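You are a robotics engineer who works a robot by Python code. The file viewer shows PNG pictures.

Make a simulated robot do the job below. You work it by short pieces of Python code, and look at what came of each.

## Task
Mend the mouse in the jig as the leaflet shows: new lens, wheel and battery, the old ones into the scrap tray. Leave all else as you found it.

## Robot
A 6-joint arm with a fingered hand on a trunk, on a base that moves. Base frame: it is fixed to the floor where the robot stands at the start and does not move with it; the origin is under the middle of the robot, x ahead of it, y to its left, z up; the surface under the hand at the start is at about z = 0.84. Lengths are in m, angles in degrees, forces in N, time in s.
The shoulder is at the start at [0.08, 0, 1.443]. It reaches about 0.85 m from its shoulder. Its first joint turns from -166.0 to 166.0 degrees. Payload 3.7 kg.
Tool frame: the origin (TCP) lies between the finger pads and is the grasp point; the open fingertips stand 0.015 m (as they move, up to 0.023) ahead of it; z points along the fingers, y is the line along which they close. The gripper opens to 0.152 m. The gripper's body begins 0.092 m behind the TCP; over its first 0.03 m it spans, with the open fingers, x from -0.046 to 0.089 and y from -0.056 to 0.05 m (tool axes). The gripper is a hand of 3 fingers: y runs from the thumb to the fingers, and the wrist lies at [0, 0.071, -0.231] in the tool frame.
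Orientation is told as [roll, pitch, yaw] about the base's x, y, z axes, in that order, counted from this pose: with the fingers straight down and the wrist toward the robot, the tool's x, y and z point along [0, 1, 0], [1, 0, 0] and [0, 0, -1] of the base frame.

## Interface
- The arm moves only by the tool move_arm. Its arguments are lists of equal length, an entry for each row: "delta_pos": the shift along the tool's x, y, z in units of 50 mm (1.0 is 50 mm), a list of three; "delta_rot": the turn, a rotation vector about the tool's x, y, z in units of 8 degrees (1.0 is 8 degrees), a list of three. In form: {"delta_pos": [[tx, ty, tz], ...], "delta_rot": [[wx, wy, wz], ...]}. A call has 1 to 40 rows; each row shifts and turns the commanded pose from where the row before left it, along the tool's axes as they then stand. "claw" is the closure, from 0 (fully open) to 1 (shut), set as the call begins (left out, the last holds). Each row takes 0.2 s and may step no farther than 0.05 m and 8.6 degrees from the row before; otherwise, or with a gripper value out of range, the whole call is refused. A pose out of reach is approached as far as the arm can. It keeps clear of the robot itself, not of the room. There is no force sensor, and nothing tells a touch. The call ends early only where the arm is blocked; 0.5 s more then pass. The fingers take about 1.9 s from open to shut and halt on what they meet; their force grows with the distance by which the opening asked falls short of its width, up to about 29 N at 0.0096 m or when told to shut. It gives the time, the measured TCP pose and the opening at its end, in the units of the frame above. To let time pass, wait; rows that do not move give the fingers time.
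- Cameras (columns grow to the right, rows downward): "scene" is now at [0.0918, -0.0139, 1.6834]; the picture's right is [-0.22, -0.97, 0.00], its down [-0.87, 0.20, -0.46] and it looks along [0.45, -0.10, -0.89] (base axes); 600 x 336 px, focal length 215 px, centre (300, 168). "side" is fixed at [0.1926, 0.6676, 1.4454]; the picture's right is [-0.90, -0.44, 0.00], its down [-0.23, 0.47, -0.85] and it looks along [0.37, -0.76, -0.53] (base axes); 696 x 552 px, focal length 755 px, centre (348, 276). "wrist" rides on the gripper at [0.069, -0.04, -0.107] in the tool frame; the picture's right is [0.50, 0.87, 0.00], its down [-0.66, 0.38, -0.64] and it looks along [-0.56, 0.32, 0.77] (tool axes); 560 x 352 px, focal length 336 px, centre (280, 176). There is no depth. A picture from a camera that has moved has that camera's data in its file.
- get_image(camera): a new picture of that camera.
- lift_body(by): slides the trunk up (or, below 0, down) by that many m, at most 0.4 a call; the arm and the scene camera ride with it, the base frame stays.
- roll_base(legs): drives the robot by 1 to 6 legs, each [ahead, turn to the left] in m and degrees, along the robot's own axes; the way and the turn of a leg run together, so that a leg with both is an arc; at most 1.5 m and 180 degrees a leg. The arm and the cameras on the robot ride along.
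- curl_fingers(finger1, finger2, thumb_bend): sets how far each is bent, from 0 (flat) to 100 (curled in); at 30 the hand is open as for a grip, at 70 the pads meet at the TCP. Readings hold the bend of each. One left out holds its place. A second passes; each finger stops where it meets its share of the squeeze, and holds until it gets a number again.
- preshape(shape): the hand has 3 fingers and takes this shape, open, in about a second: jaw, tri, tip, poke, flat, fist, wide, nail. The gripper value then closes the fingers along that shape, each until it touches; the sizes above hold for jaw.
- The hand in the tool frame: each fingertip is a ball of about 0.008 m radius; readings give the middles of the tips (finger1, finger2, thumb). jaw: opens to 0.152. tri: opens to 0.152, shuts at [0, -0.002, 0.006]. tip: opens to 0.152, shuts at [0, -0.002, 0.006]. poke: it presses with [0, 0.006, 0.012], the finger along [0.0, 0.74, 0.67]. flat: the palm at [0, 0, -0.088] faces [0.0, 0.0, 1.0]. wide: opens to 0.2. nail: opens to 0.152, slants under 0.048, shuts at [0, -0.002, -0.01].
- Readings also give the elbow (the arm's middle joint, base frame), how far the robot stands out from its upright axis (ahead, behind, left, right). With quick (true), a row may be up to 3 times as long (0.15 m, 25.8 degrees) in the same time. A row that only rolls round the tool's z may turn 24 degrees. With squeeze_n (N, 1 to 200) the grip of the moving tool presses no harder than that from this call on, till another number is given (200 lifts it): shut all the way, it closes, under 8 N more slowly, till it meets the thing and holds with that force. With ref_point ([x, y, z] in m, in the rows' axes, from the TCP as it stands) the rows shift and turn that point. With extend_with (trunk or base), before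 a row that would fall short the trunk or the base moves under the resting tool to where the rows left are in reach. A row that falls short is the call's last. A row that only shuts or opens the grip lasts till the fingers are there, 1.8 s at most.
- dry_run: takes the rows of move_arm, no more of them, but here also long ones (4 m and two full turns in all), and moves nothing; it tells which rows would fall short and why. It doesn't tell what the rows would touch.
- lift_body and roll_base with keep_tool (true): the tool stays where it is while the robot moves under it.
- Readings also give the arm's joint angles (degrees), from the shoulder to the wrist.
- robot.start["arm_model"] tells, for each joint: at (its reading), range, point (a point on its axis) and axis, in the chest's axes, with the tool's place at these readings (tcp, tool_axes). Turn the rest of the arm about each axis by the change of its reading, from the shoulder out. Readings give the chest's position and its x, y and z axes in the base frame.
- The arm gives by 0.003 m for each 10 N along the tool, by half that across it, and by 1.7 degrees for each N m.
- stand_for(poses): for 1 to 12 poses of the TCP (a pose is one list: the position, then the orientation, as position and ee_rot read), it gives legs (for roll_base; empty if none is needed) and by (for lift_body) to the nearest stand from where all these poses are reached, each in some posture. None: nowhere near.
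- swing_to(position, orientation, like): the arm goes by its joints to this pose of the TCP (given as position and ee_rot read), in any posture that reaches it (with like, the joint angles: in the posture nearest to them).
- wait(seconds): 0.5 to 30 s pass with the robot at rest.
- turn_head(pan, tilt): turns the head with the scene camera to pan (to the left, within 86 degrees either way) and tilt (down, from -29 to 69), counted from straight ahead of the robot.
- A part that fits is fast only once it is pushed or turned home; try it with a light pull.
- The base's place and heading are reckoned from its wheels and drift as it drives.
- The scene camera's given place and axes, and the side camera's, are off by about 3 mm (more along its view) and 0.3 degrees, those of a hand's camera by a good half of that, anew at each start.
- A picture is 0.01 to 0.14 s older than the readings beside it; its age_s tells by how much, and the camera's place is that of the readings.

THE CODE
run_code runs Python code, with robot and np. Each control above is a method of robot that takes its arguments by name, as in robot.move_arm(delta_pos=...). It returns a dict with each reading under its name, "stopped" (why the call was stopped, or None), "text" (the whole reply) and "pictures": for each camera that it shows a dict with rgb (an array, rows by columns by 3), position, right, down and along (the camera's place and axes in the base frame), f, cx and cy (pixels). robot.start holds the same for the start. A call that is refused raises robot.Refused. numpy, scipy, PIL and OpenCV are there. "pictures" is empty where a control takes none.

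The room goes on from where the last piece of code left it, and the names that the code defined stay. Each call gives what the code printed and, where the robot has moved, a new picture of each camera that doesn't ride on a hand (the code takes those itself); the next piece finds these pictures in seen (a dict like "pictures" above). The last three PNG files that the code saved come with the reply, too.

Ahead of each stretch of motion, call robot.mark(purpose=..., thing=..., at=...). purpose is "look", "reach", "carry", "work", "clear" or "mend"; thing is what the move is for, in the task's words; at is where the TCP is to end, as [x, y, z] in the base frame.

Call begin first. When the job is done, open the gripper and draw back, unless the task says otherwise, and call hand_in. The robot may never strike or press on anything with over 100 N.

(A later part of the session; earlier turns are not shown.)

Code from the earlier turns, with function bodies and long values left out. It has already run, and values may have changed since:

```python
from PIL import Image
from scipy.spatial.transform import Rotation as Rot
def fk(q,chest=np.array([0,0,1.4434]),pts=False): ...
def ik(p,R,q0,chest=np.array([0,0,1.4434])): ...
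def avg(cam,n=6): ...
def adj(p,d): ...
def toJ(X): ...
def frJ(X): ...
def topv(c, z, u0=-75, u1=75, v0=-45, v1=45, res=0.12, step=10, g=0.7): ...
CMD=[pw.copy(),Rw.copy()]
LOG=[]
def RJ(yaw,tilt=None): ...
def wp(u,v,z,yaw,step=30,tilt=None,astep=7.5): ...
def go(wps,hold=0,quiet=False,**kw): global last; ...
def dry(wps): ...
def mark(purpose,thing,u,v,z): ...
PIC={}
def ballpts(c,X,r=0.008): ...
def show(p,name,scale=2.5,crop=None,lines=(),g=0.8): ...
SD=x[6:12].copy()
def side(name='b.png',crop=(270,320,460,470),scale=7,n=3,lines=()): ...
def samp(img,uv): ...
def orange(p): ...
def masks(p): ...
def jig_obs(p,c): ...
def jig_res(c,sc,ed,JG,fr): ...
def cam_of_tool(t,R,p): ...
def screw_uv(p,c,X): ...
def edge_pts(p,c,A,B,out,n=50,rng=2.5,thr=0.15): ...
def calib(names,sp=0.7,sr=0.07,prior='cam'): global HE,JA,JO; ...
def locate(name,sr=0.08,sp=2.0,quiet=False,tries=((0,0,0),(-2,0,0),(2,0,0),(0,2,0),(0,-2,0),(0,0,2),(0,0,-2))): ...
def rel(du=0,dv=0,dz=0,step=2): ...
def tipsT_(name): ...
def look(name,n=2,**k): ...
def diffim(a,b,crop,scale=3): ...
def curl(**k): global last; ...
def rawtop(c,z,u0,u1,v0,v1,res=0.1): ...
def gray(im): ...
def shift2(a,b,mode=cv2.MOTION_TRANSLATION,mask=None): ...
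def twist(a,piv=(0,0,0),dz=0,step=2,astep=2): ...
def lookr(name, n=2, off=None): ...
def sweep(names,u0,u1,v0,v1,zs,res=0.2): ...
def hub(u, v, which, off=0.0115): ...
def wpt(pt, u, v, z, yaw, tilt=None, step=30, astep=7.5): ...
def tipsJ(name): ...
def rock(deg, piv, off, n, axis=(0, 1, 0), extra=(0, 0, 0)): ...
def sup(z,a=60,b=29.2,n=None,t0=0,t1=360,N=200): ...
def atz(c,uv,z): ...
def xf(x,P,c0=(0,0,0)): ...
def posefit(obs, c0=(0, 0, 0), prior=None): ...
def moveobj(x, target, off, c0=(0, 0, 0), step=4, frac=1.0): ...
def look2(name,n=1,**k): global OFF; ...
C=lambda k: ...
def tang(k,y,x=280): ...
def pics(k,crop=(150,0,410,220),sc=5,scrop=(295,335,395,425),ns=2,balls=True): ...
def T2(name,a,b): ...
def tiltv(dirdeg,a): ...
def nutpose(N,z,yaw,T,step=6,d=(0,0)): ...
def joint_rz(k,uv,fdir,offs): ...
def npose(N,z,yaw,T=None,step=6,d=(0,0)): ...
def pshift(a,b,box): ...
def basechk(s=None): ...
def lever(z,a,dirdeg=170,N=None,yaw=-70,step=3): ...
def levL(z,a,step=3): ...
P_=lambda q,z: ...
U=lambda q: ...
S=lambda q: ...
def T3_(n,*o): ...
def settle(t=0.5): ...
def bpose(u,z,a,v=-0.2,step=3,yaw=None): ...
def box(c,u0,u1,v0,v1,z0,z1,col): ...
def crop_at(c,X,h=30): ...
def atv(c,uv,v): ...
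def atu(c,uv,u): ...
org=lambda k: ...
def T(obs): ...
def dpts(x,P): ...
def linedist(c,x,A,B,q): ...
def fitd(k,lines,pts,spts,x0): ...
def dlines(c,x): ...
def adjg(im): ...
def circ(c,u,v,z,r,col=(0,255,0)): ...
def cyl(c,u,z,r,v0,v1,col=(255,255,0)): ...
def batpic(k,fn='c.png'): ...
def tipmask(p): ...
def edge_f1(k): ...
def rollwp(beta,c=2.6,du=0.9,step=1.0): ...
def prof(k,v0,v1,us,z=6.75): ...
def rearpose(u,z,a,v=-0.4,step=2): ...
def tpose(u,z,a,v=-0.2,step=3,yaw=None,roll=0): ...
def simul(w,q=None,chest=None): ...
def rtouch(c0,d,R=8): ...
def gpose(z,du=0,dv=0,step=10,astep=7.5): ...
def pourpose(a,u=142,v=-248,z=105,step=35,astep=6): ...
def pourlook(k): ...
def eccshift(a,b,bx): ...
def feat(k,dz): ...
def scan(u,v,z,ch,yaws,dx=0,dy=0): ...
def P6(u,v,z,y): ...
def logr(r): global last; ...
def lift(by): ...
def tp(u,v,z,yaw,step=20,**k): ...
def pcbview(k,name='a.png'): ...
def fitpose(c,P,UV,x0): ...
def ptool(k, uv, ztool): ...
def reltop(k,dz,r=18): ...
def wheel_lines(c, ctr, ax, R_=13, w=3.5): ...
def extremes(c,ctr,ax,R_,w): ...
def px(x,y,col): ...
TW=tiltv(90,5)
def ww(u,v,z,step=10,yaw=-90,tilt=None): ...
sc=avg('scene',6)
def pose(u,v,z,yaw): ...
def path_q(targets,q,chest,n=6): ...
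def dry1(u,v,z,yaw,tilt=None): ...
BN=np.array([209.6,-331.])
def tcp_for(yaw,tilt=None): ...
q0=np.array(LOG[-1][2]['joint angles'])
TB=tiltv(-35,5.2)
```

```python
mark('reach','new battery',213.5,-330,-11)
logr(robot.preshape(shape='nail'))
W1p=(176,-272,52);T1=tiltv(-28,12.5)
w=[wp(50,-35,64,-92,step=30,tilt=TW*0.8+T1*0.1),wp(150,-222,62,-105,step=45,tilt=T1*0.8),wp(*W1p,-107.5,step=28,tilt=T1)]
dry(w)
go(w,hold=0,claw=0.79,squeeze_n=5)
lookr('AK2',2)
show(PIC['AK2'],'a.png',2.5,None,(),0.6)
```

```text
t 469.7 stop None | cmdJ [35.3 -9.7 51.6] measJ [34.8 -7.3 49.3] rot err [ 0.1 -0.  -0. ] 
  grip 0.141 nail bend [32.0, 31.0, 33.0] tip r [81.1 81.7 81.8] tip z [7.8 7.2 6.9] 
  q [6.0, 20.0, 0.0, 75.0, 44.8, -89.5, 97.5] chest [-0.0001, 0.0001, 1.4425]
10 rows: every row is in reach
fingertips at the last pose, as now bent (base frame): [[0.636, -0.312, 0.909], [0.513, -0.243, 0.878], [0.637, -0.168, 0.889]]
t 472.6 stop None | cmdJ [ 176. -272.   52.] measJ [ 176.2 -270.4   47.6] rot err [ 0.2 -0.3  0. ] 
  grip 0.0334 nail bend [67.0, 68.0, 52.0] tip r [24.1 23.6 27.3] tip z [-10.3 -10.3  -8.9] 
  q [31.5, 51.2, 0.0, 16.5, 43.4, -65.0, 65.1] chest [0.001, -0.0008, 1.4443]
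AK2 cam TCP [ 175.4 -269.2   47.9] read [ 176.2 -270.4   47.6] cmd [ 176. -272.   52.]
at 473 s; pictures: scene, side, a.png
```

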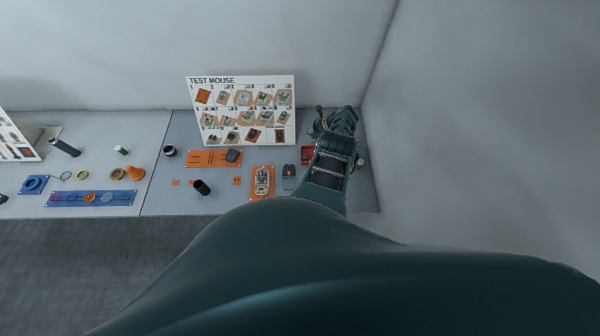

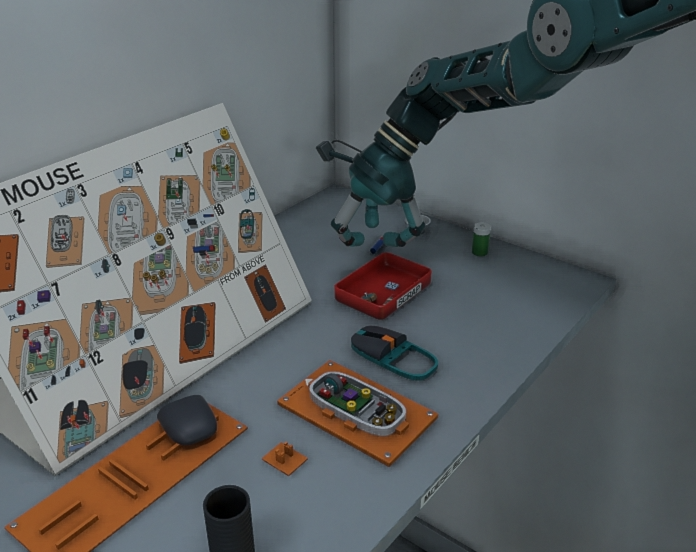

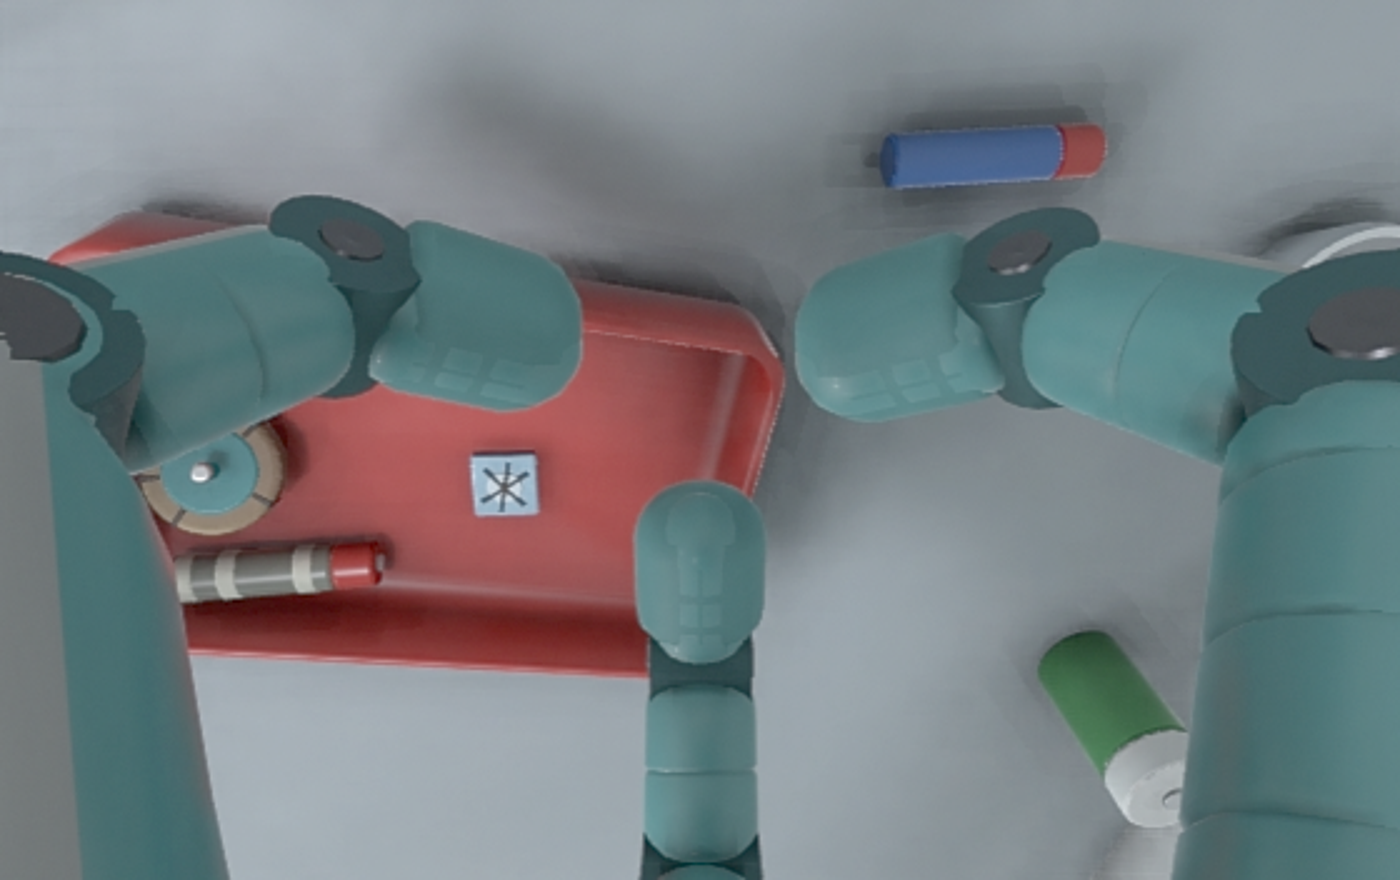

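```python
c=C('AK2')
im=topv(c,-4.6,185,235,-360,-300,res=0.07,step=5,g=0.6);Image.fromarray(im).save('a.png')
e0=atz(c,(891/2.5,160/2.5),-4.6);e1=atz(c,(1097/2.5,149/2.5),-4.6);print(e0.round(1),e1.round(1),((e0+e1)/2).round(1),np.linalg.norm(e1-e0),np.degrees(np.arctan2(*(e1-e0)[1::-1])))
PIC['sAK2']=s=adj(avg('side',8),SD);show(s,'b.png',5.5,(140,310,460,490),(),0.6)
r=robot.lift_body(by=-0.30,keep_tool=True);print(r['text'][:300]);logr(r)
```

```text
[ 204.7 -310.8   -4.6] [ 214.5 -353.5   -4.6] [ 209.6 -332.1   -4.6] 43.76484408764419 -77.07174442503643
clock: 477.4
position: [0.5951, -0.2403, 0.8997]
ee_rot: [12.5, -2.0, -119.4]
grip_width: 0.0325
shape: nail
bend: [67.0, 67.0, 53.0]
fingertips: [[0.0211, 0.0117, -0.0103], [-0.0216, 0.012, -0.0104], [-0.0006, -0.0238, -0.0101]]
joint angles: [31.5, 54.8, 0.0, 77.1, 43.0, -114.2, 107.7]
elbow: [0.3
t 477.4 stop None | cmdJ [ 176. -272.   52.] measJ [ 176.4 -270.    49.7] rot err [ 0.2 -0.3  0. ] 
  grip 0.0325 nail bend [67.0, 67.0, 53.0] tip r [24.1 24.7 23.8] tip z [-10.3 -10.4 -10.1] 
  q [31.5, 54.8, 0.0, 77.1, 43.0, -114.2, 107.7] chest [-0.0002, -0.0, 1.1445]
at 477 s; pictures: scene, side, a.png, b.png
```

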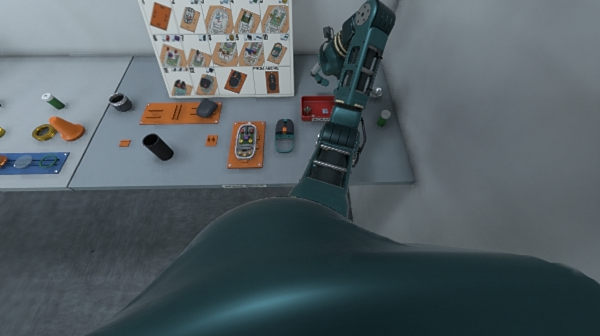

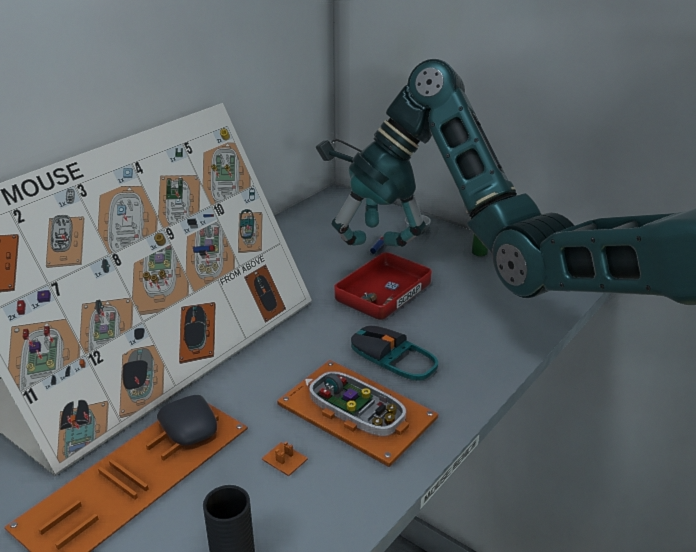

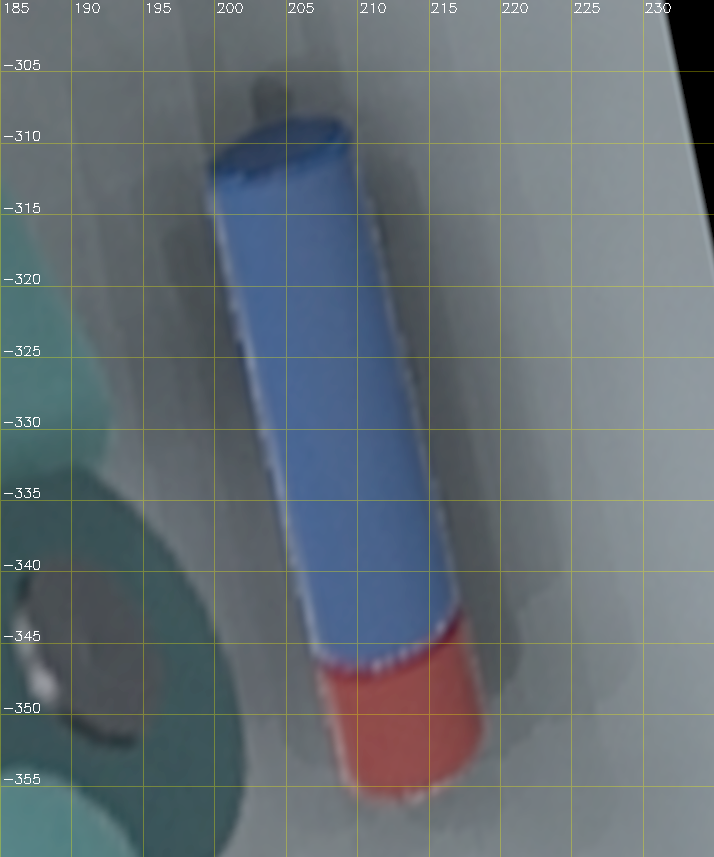

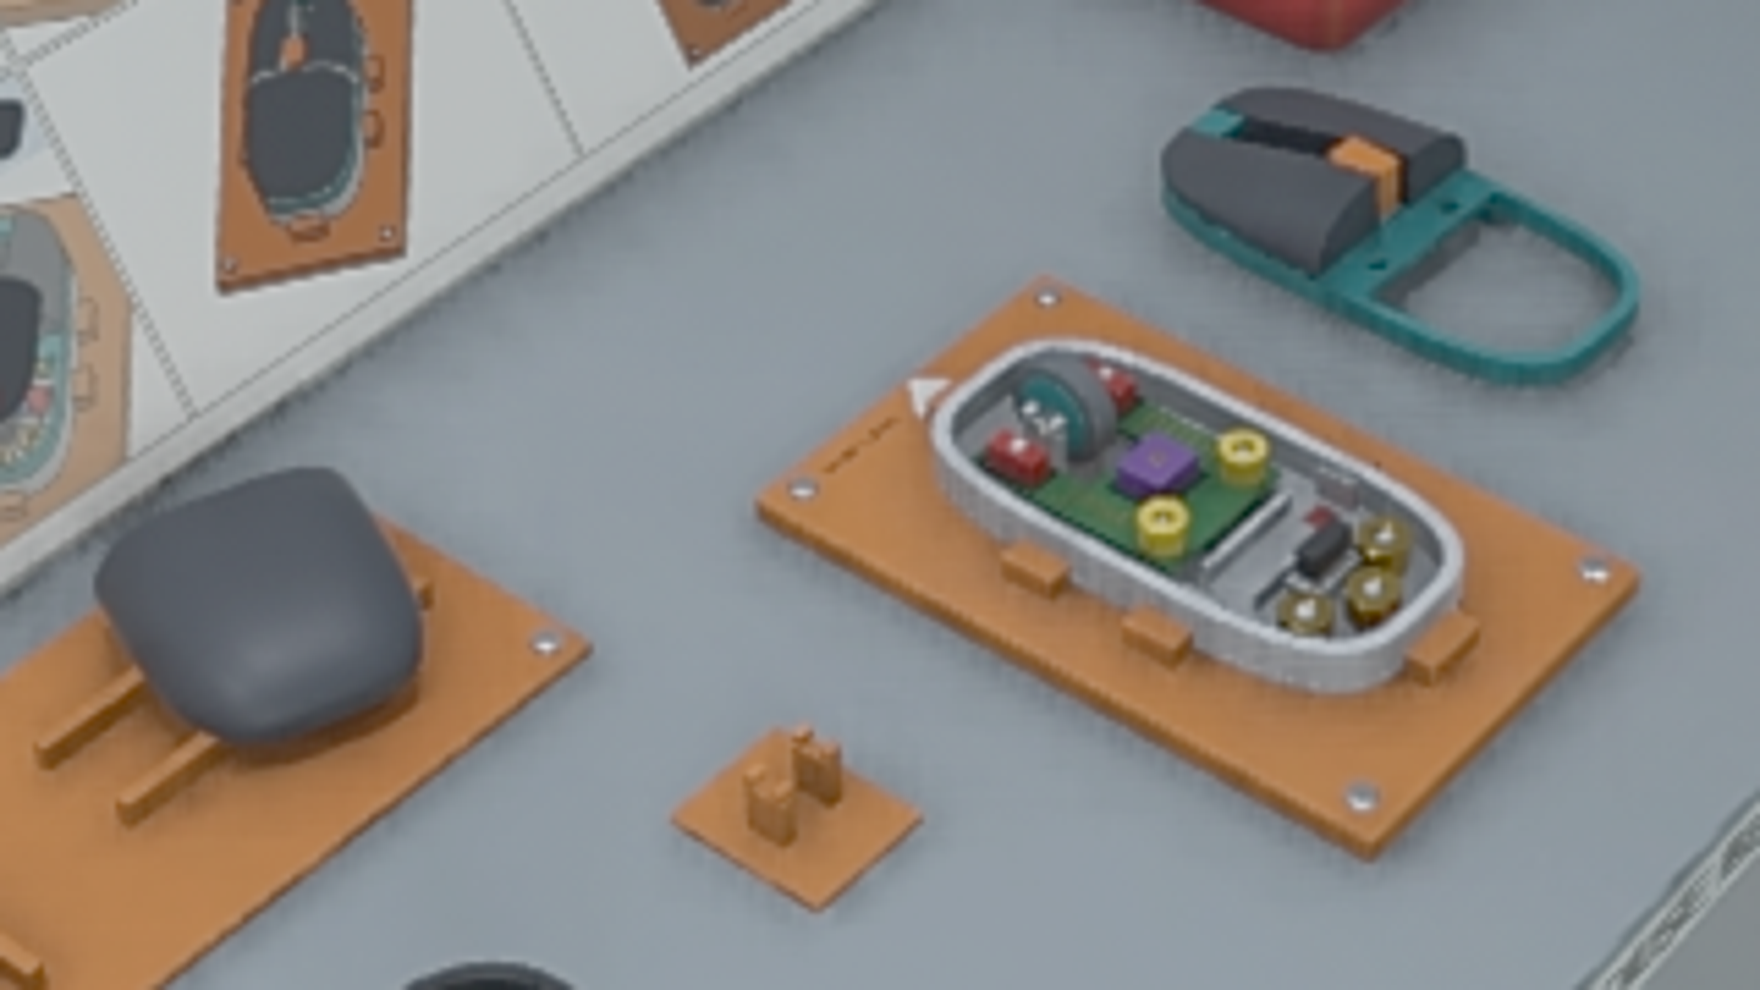

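```python
BN=np.array([209.3,-331.8]);YBn=-107.5;TB=tiltv(-28,6.2)
OF=np.array([0.0,2.0,-3.0]);NP_=np.array([0,0,-10.])
G_=BN+4.5*np.array([np.cos(np.radians(12.5)),np.sin(np.radians(12.5))])
def wn(u,v,z,yaw,tilt,step=20,astep=7.5): return wpt(NP_,u-OF[0],v-OF[1],z-OF[2],yaw,tilt,step=step,astep=astep)
w=[wn(206,-322,48,YBn,TB*0.75+T1*0.25,step=32),wn(G_[0],G_[1],20,YBn,TB,step=16)]
dry(w+[wn(G_[0],G_[1],-3,YBn,TB)])
go(w,hold=1)
lookr('AK3',3)
print(tipsJ('AK3').round(1))
pics('AK3',crop=(170,30,390,260),sc=4.5,scrop=(335,200,425,280))
im=topv(C('AK3'),-4.6,185,235,-360,-300,res=0.07,step=5,g=0.6);Image.fromarray(im).save('c.png')
```

```text
6 rows: every row is in reach
fingertips at the last pose, as now bent (base frame): [[0.632, -0.328, 0.849], [0.595, -0.308, 0.844], [0.631, -0.287, 0.846]]
t 478.8 stop None | cmdJ [ 214.6 -333.3   13.1] measJ [ 214.5 -331.9    9.3] rot err [-0.2 -0.3 -0.2] 
  grip 0.0325 nail bend [67.0, 67.0, 53.0] tip r [24.1 24.7 23.8] tip z [-10.3 -10.4 -10.1] 
  q [36.1, 73.2, 0.0, 26.3, 39.6, -96.8, 86.7] chest [-0.0006, -0.0, 1.1447]
AK3 cam TCP [ 214.6 -331.7    7.5] read [ 214.5 -331.9    9.3] cmd [ 214.6 -333.3   13.1]
[[ 229.6 -348.5   21. ]
 [ 189.  -336.    16.5]
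 [ 219.7 -308.2   17.8]]
at 479 s; pictures: scene, side, a.png, b.png, c.png
```

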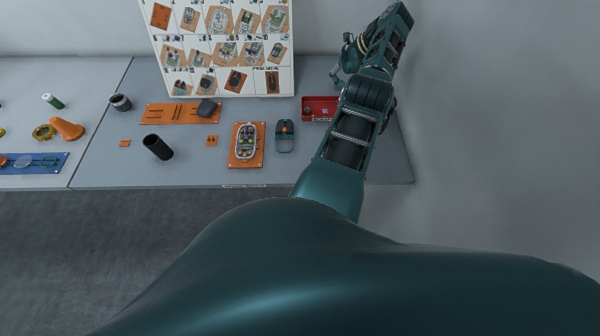

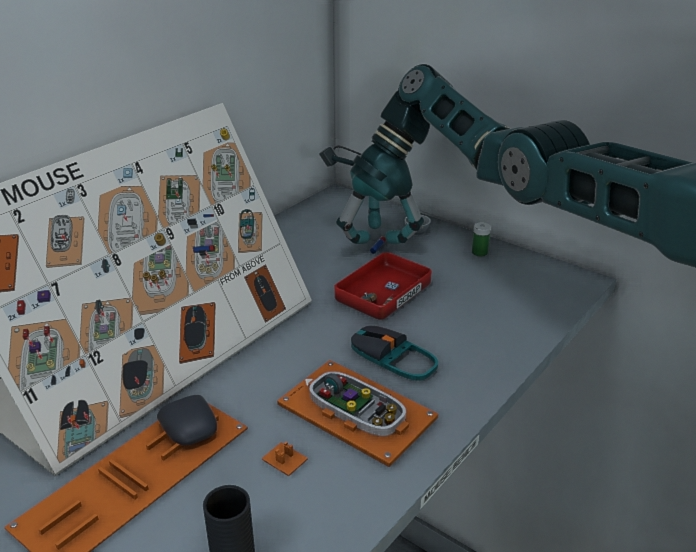

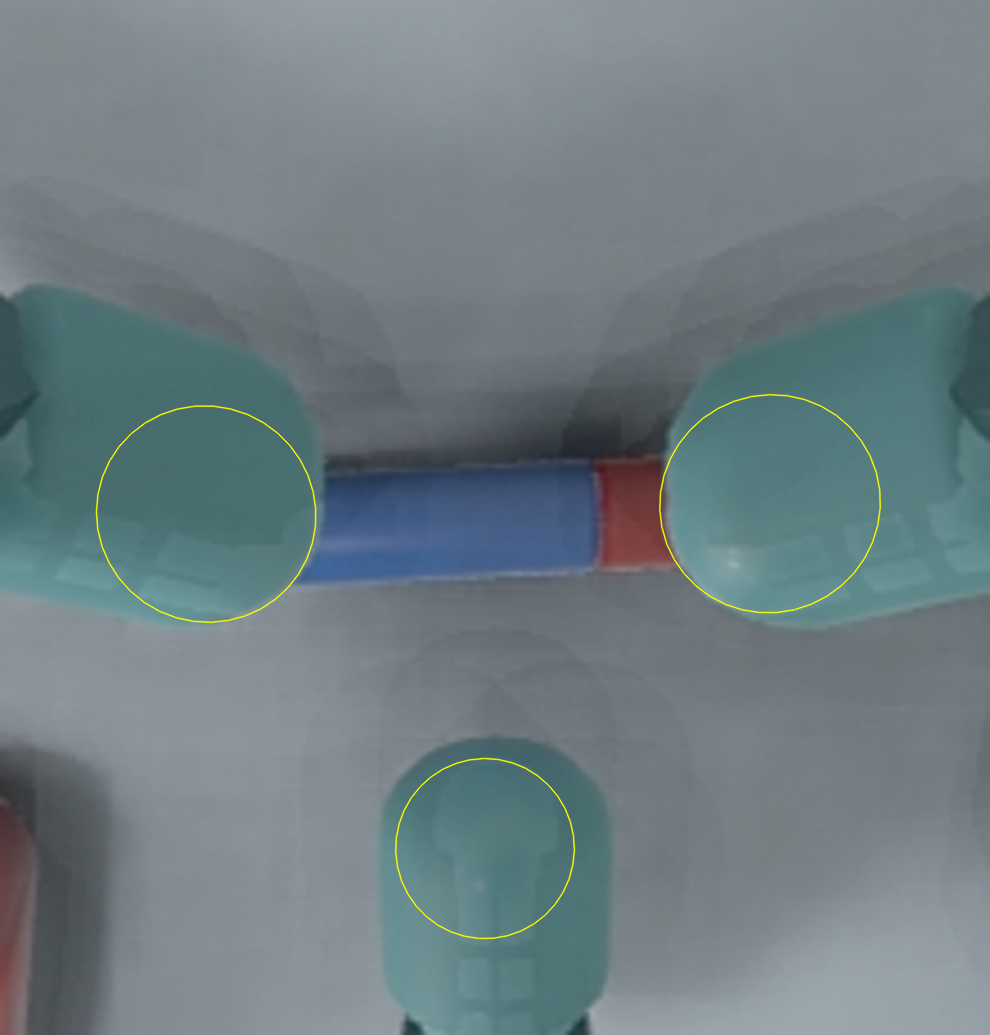

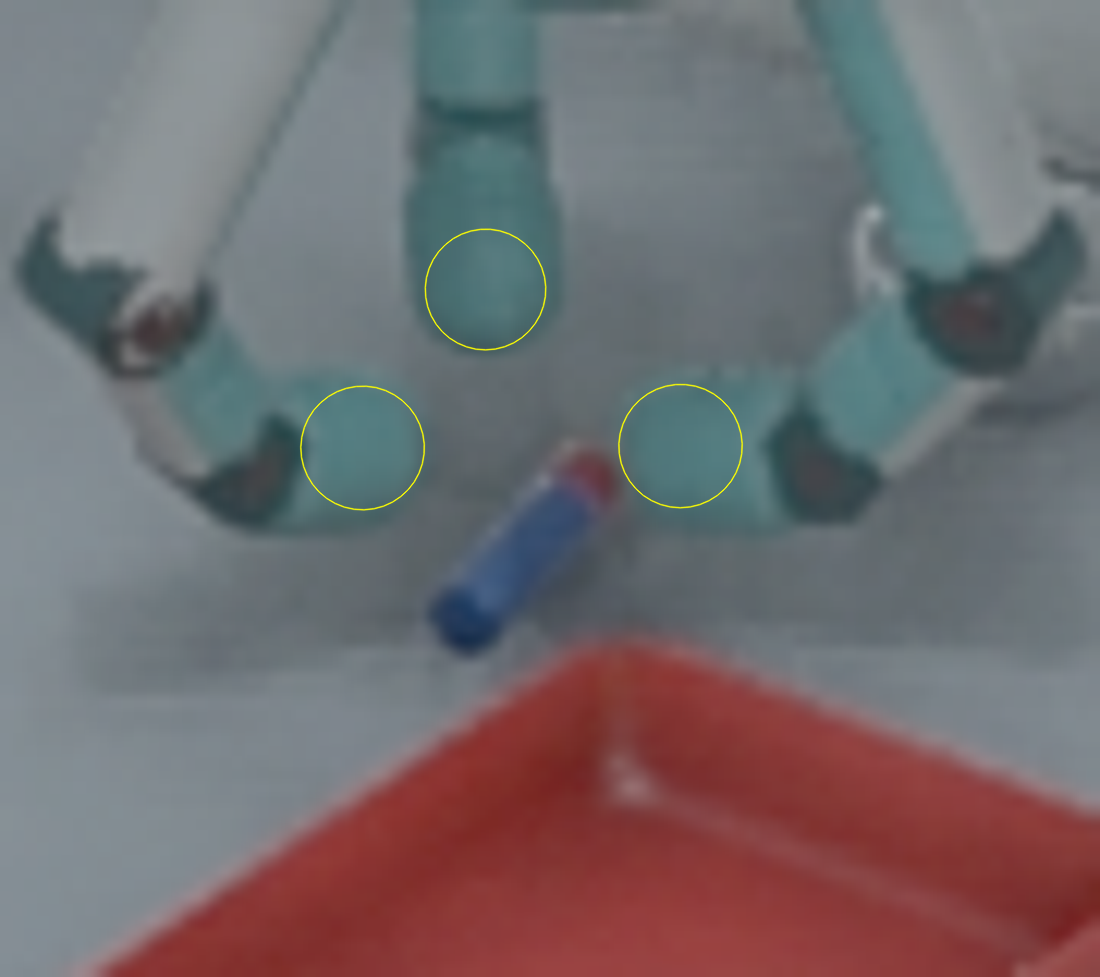

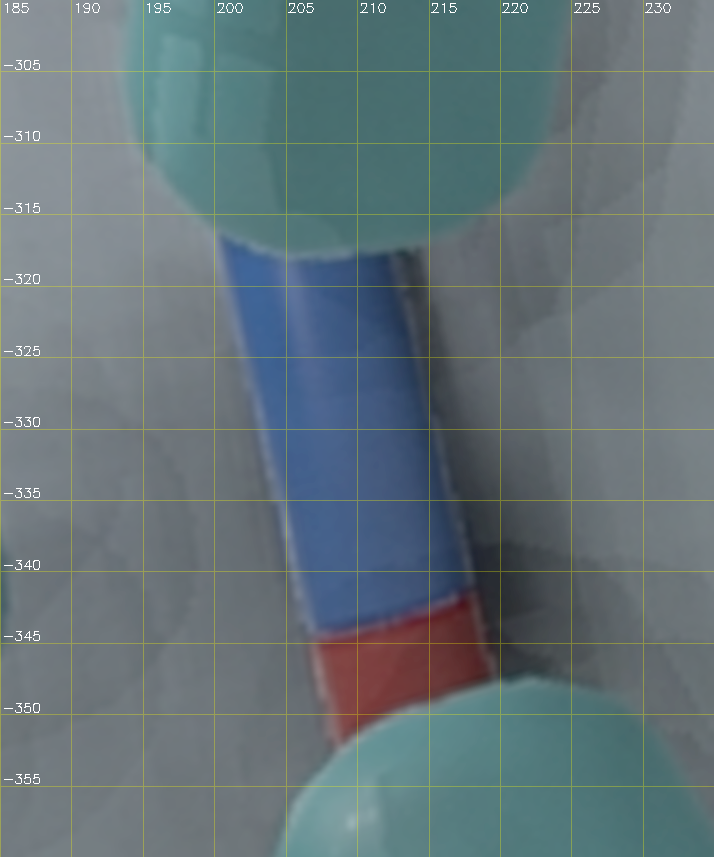

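```python
go([rel(-0.1,1.9,-9,step=9),rel(-0.1,1.9,-17.2,step=4.2)],hold=1)
lookr('AK4',3)
print(tipsJ('AK4').round(1))
pics('AK4',crop=(170,30,390,260),sc=4.5,scrop=(335,200,425,280),balls=False)
```

```text
t 479.8 stop None | cmdJ [ 214.5 -331.4   -4.1] measJ [ 214.1 -329.4   -7.6] rot err [-0.2 -0.3 -0.2] 
  grip 0.0325 nail bend [67.0, 67.0, 53.0] tip r [24.1 24.7 23.8] tip z [-10.3 -10.4 -10.1] 
  q [35.9, 72.3, 0.0, 24.6, 39.4, -94.7, 85.2] chest [-0.0003, -0.0, 1.1447]
AK4 cam TCP [ 214.  -329.    -8.3] read [ 214.1 -329.4   -7.6] cmd [ 214.5 -331.4   -4.1]
[[ 229.1 -345.9    4.6]
 [ 188.5 -333.5    0.1]
 [ 219.2 -305.6    1.4]]
at 480 s; pictures: scene, side, a.png, b.png
```

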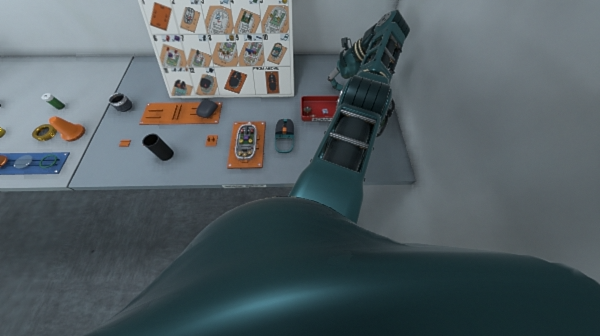

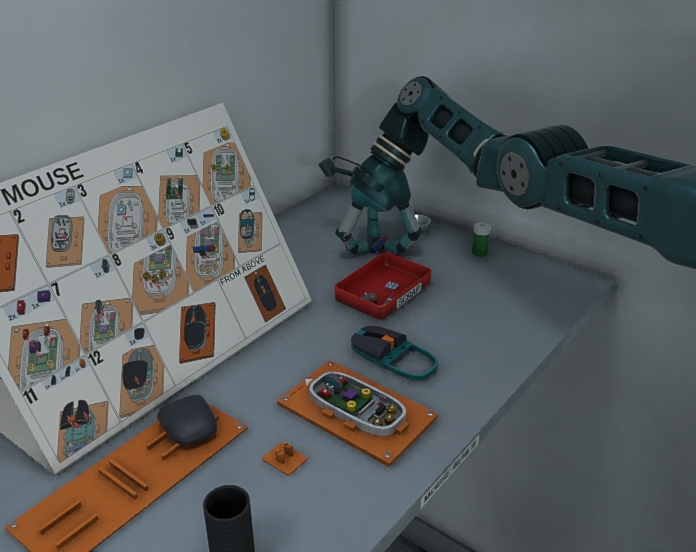

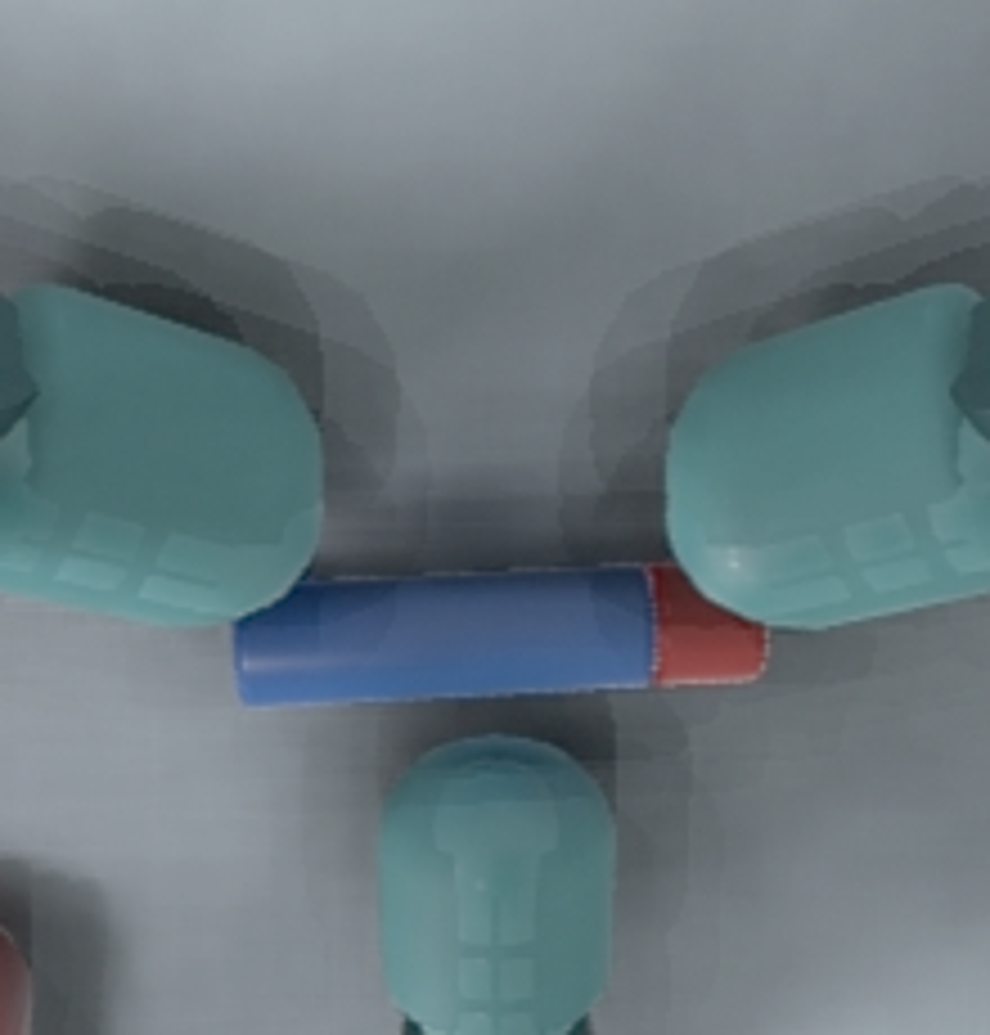

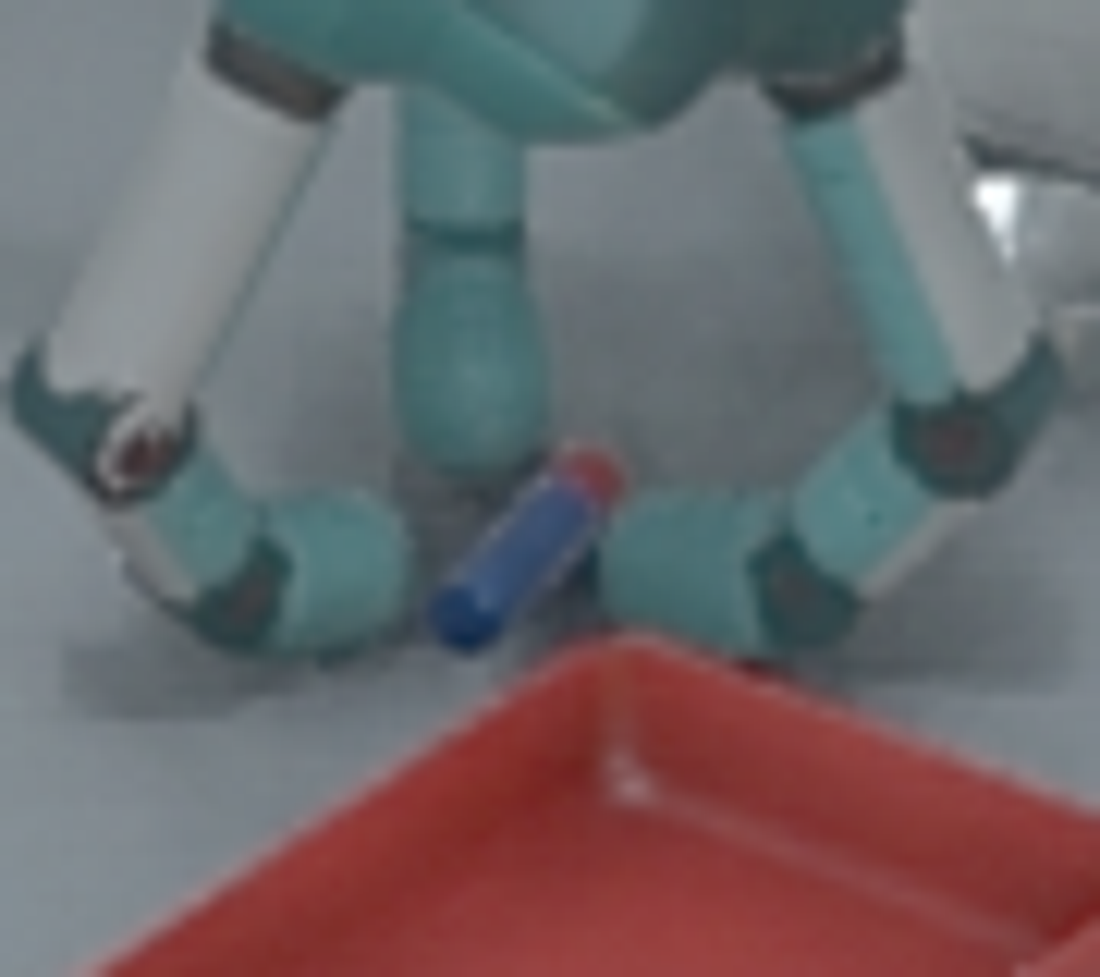

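```python
cur=toJ(CMD[0]+CMD[1]@NP_*1e-3);TB=tiltv(-24,5.5)
w=[wpt(NP_,cur[0],cur[1],cur[2]-3.2,YBn,TB,step=1.7)]
dry(w)
go(w,hold=1)
lookr('AK5',3)
print(tipsJ('AK5').round(1))
pics('AK5',crop=(170,30,390,260),sc=4.5,scrop=(335,200,425,280),balls=False)
```

```text
2 rows: every row is in reach
fingertips at the last pose, as now bent (base frame): [[0.632, -0.326, 0.851], [0.596, -0.306, 0.847], [0.632, -0.285, 0.849]]
t 480.7 stop None | cmdJ [ 214.5 -331.3   -7.4] measJ [ 214.1 -329.3  -10.4] rot err [ 0.  -0.  -0.1] 
  grip 0.0325 nail bend [67.0, 67.0, 53.0] tip r [24.1 24.7 23.8] tip z [-10.3 -10.4 -10.1] 
  q [36.1, 77.9, 0.0, 12.1, 39.7, -90.1, 81.2] chest [-0.0003, -0.0006, 1.1413]
AK5 cam TCP [ 212.4 -329.9  -10.8] read [ 214.1 -329.3  -10.4] cmd [ 214.5 -331.3   -7.4]
[[ 228.4 -346.5    1.6]
 [ 187.7 -334.    -2.3]
 [ 218.5 -306.1   -1. ]]
at 481 s; pictures: scene, side, a.png, b.png
```

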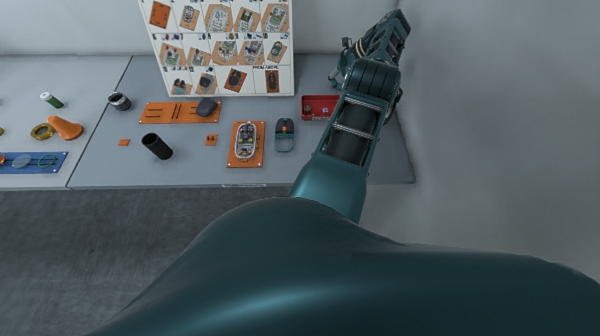

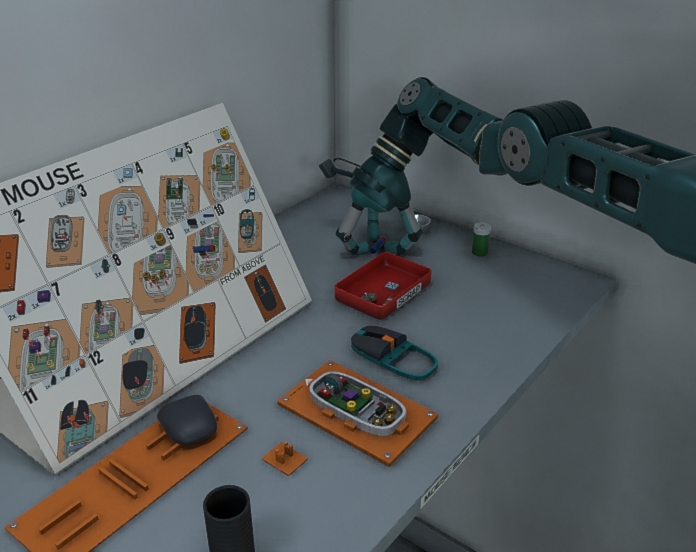

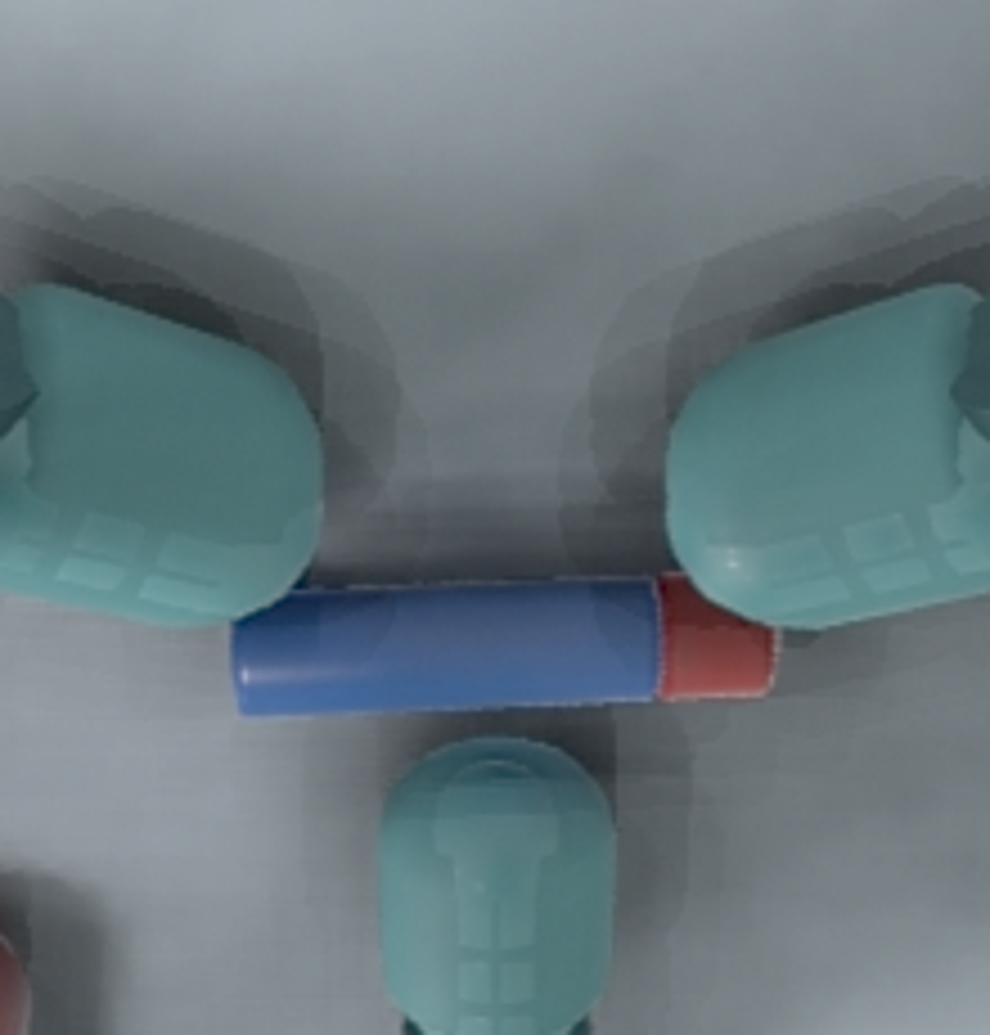

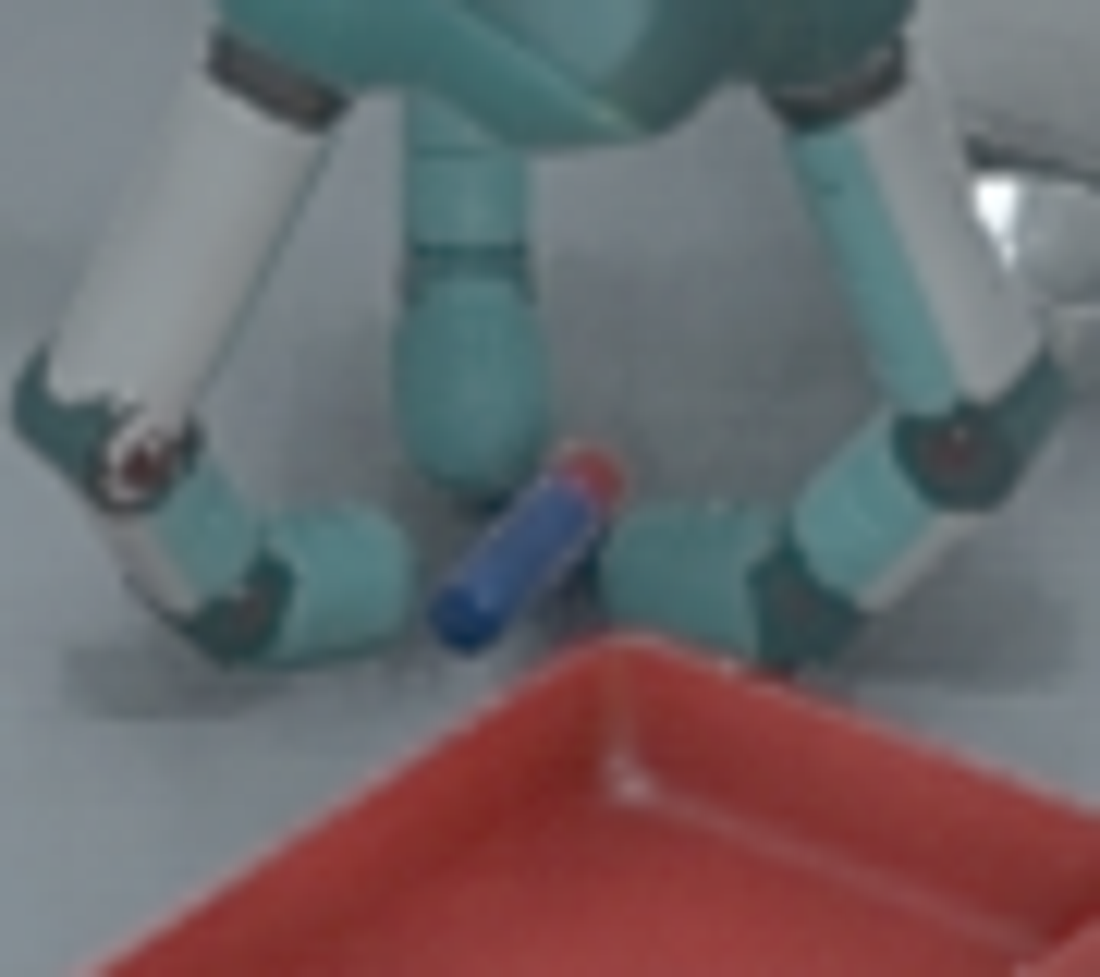

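```python
go([],hold=1,claw=1.0,squeeze_n=5)
lookr('AK6',3)
print(tipsJ('AK6').round(1))
pics('AK6',crop=(170,30,390,260),sc=4.5,scrop=(335,200,425,280),balls=False)
```

```text
t 482.0 stop None | cmdJ [ 214.5 -331.3   -7.4] measJ [ 215.1 -328.8  -10.3] rot err [-0.1 -0.2 -0.1] 
  grip 0.0078 nail bend [74.0, 71.0, 61.0] tip r [11.2 16.8 11.4] tip z [-9.5 -9.4 -9.8] 
  q [36.0, 77.9, 0.0, 12.2, 39.8, -90.1, 81.2] chest [-0.0002, -0.0006, 1.1414]
AK6 cam TCP [ 213.1 -329.6  -10.5] read [ 215.1 -328.8  -10.3] cmd [ 214.5 -331.3   -7.4]
[[ 219.9 -337.2   -0.2]
 [ 196.4 -332.3   -2.5]
 [ 216.  -317.7   -1. ]]
at 482 s; pictures: scene, side, a.png, b.png
```

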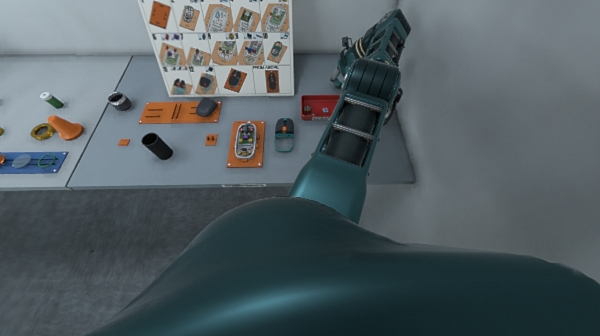

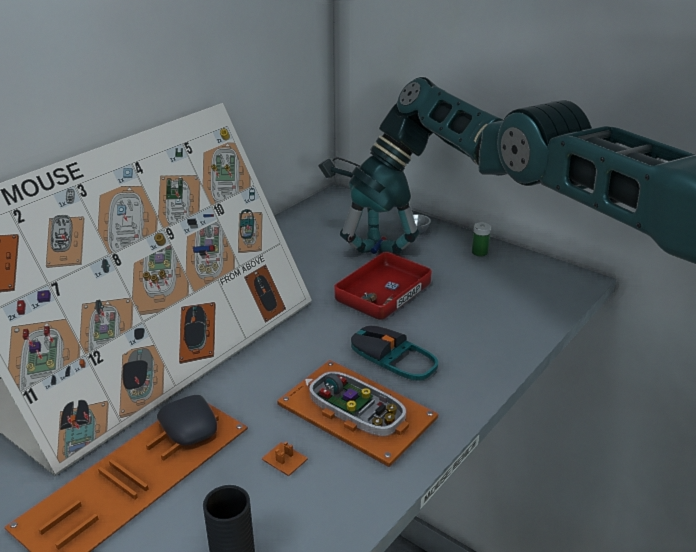

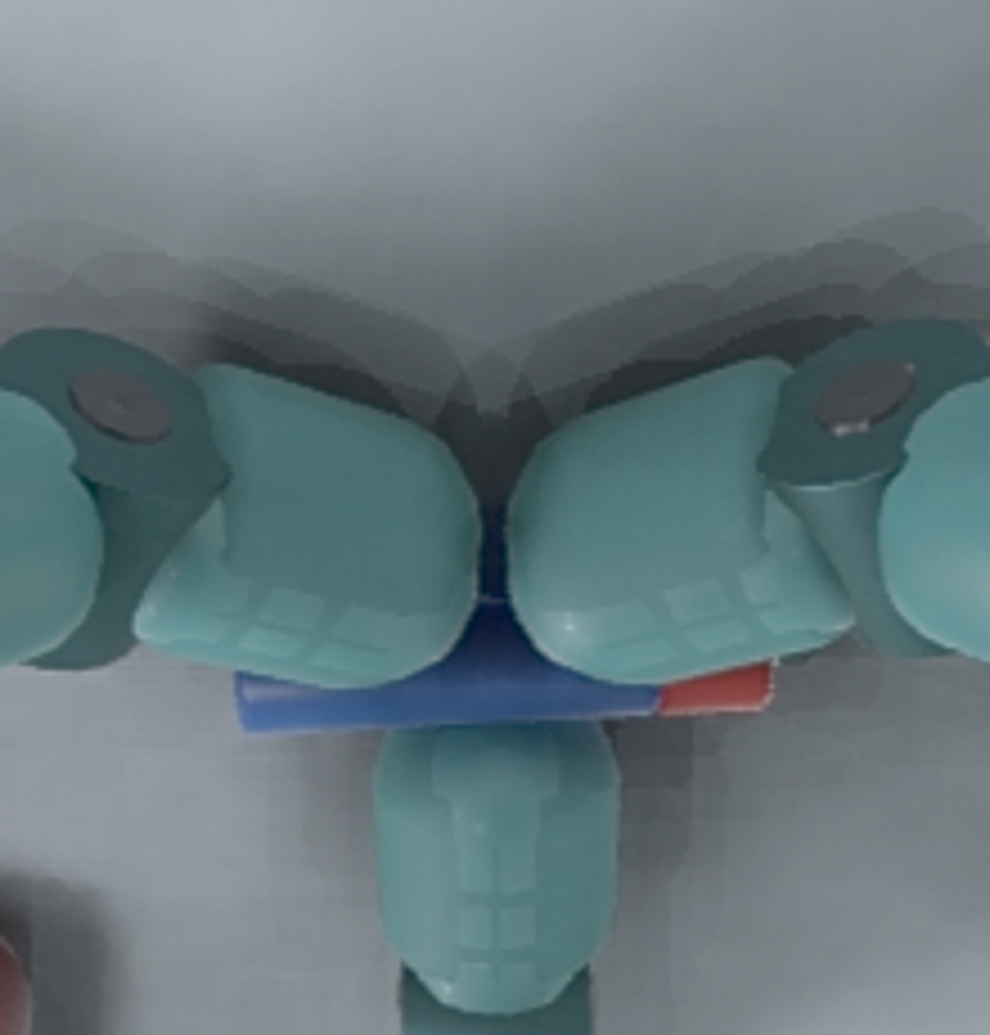

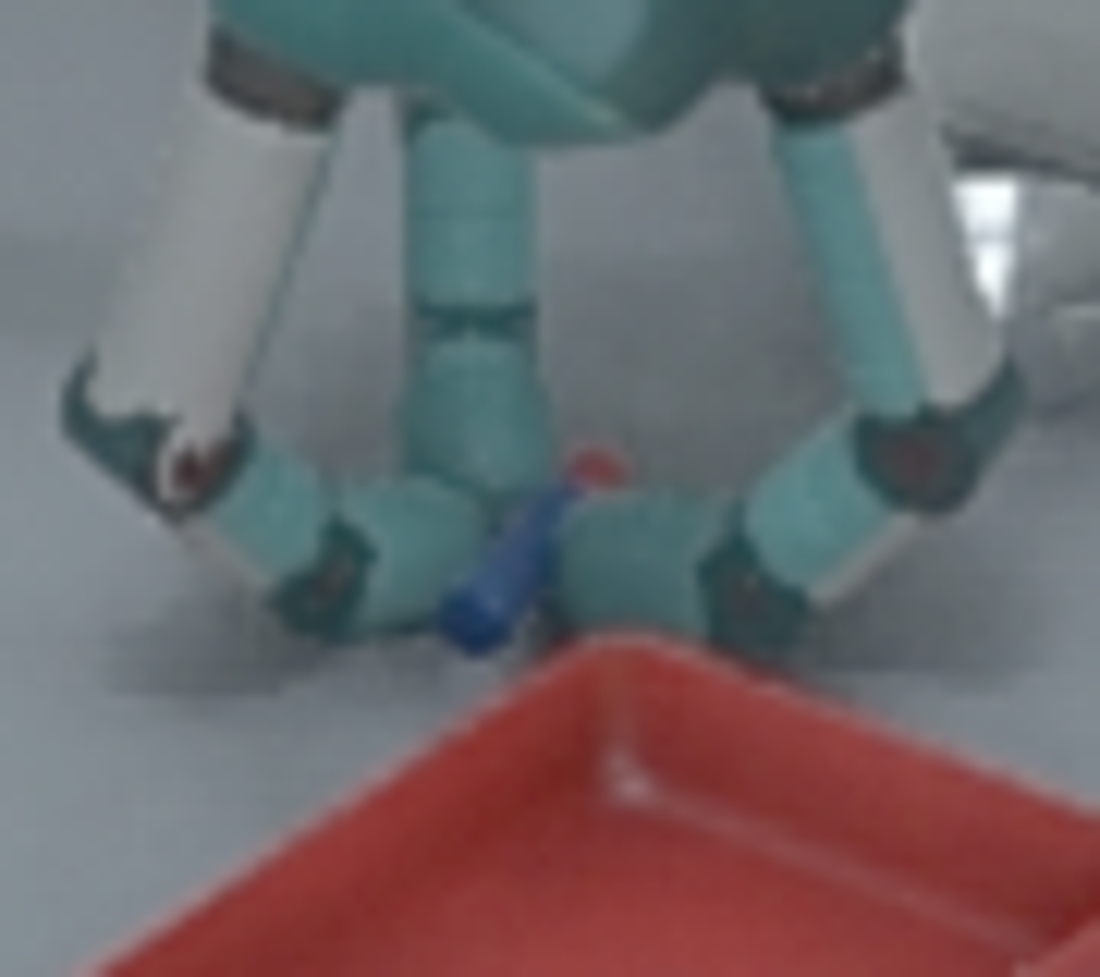

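```python
mark('carry','new battery',-15.5,0.4,14)
go([rel(0,0,3,step=3),rel(0,0,15,step=6)],hold=1)
lookr('AK7',3)
print(tipsJ('AK7').round(1))
pics('AK7',crop=(170,30,390,260),sc=4.5,scrop=(335,200,425,280),balls=False)
print(pshift(PIC['AK6'],PIC['AK7'],(219,178,250,196)),pshift(PIC['AK6'],PIC['AK7'],(310,174,346,192)))
```

```text
t 483.1 stop None | cmdJ [ 214.5 -331.3    7.6] measJ [ 214.7 -329.6    3.9] rot err [ 0.1 -0.2 -0.2] 
  grip 0.0047 nail bend [75.0, 71.0, 90.0] tip r [ 7.9 18.1  8.5] tip z [-10.5 -10.3 -10.2] 
  q [36.1, 75.5, 0.0, 20.6, 39.9, -94.8, 85.1] chest [-0.0003, 0.0, 1.1421]
AK7 cam TCP [ 214.  -329.8    4. ] read [ 214.7 -329.6    3.9] cmd [ 214.5 -331.3    7.6]
[[ 218.1 -335.1   14.9]
 [ 195.4 -333.4   12.6]
 [ 215.3 -321.    13.8]]
(-5.5, 1.83, 0.66) (-7.0, 3.83, 0.8)
at 483 s; pictures: scene, side, a.png, b.png
```

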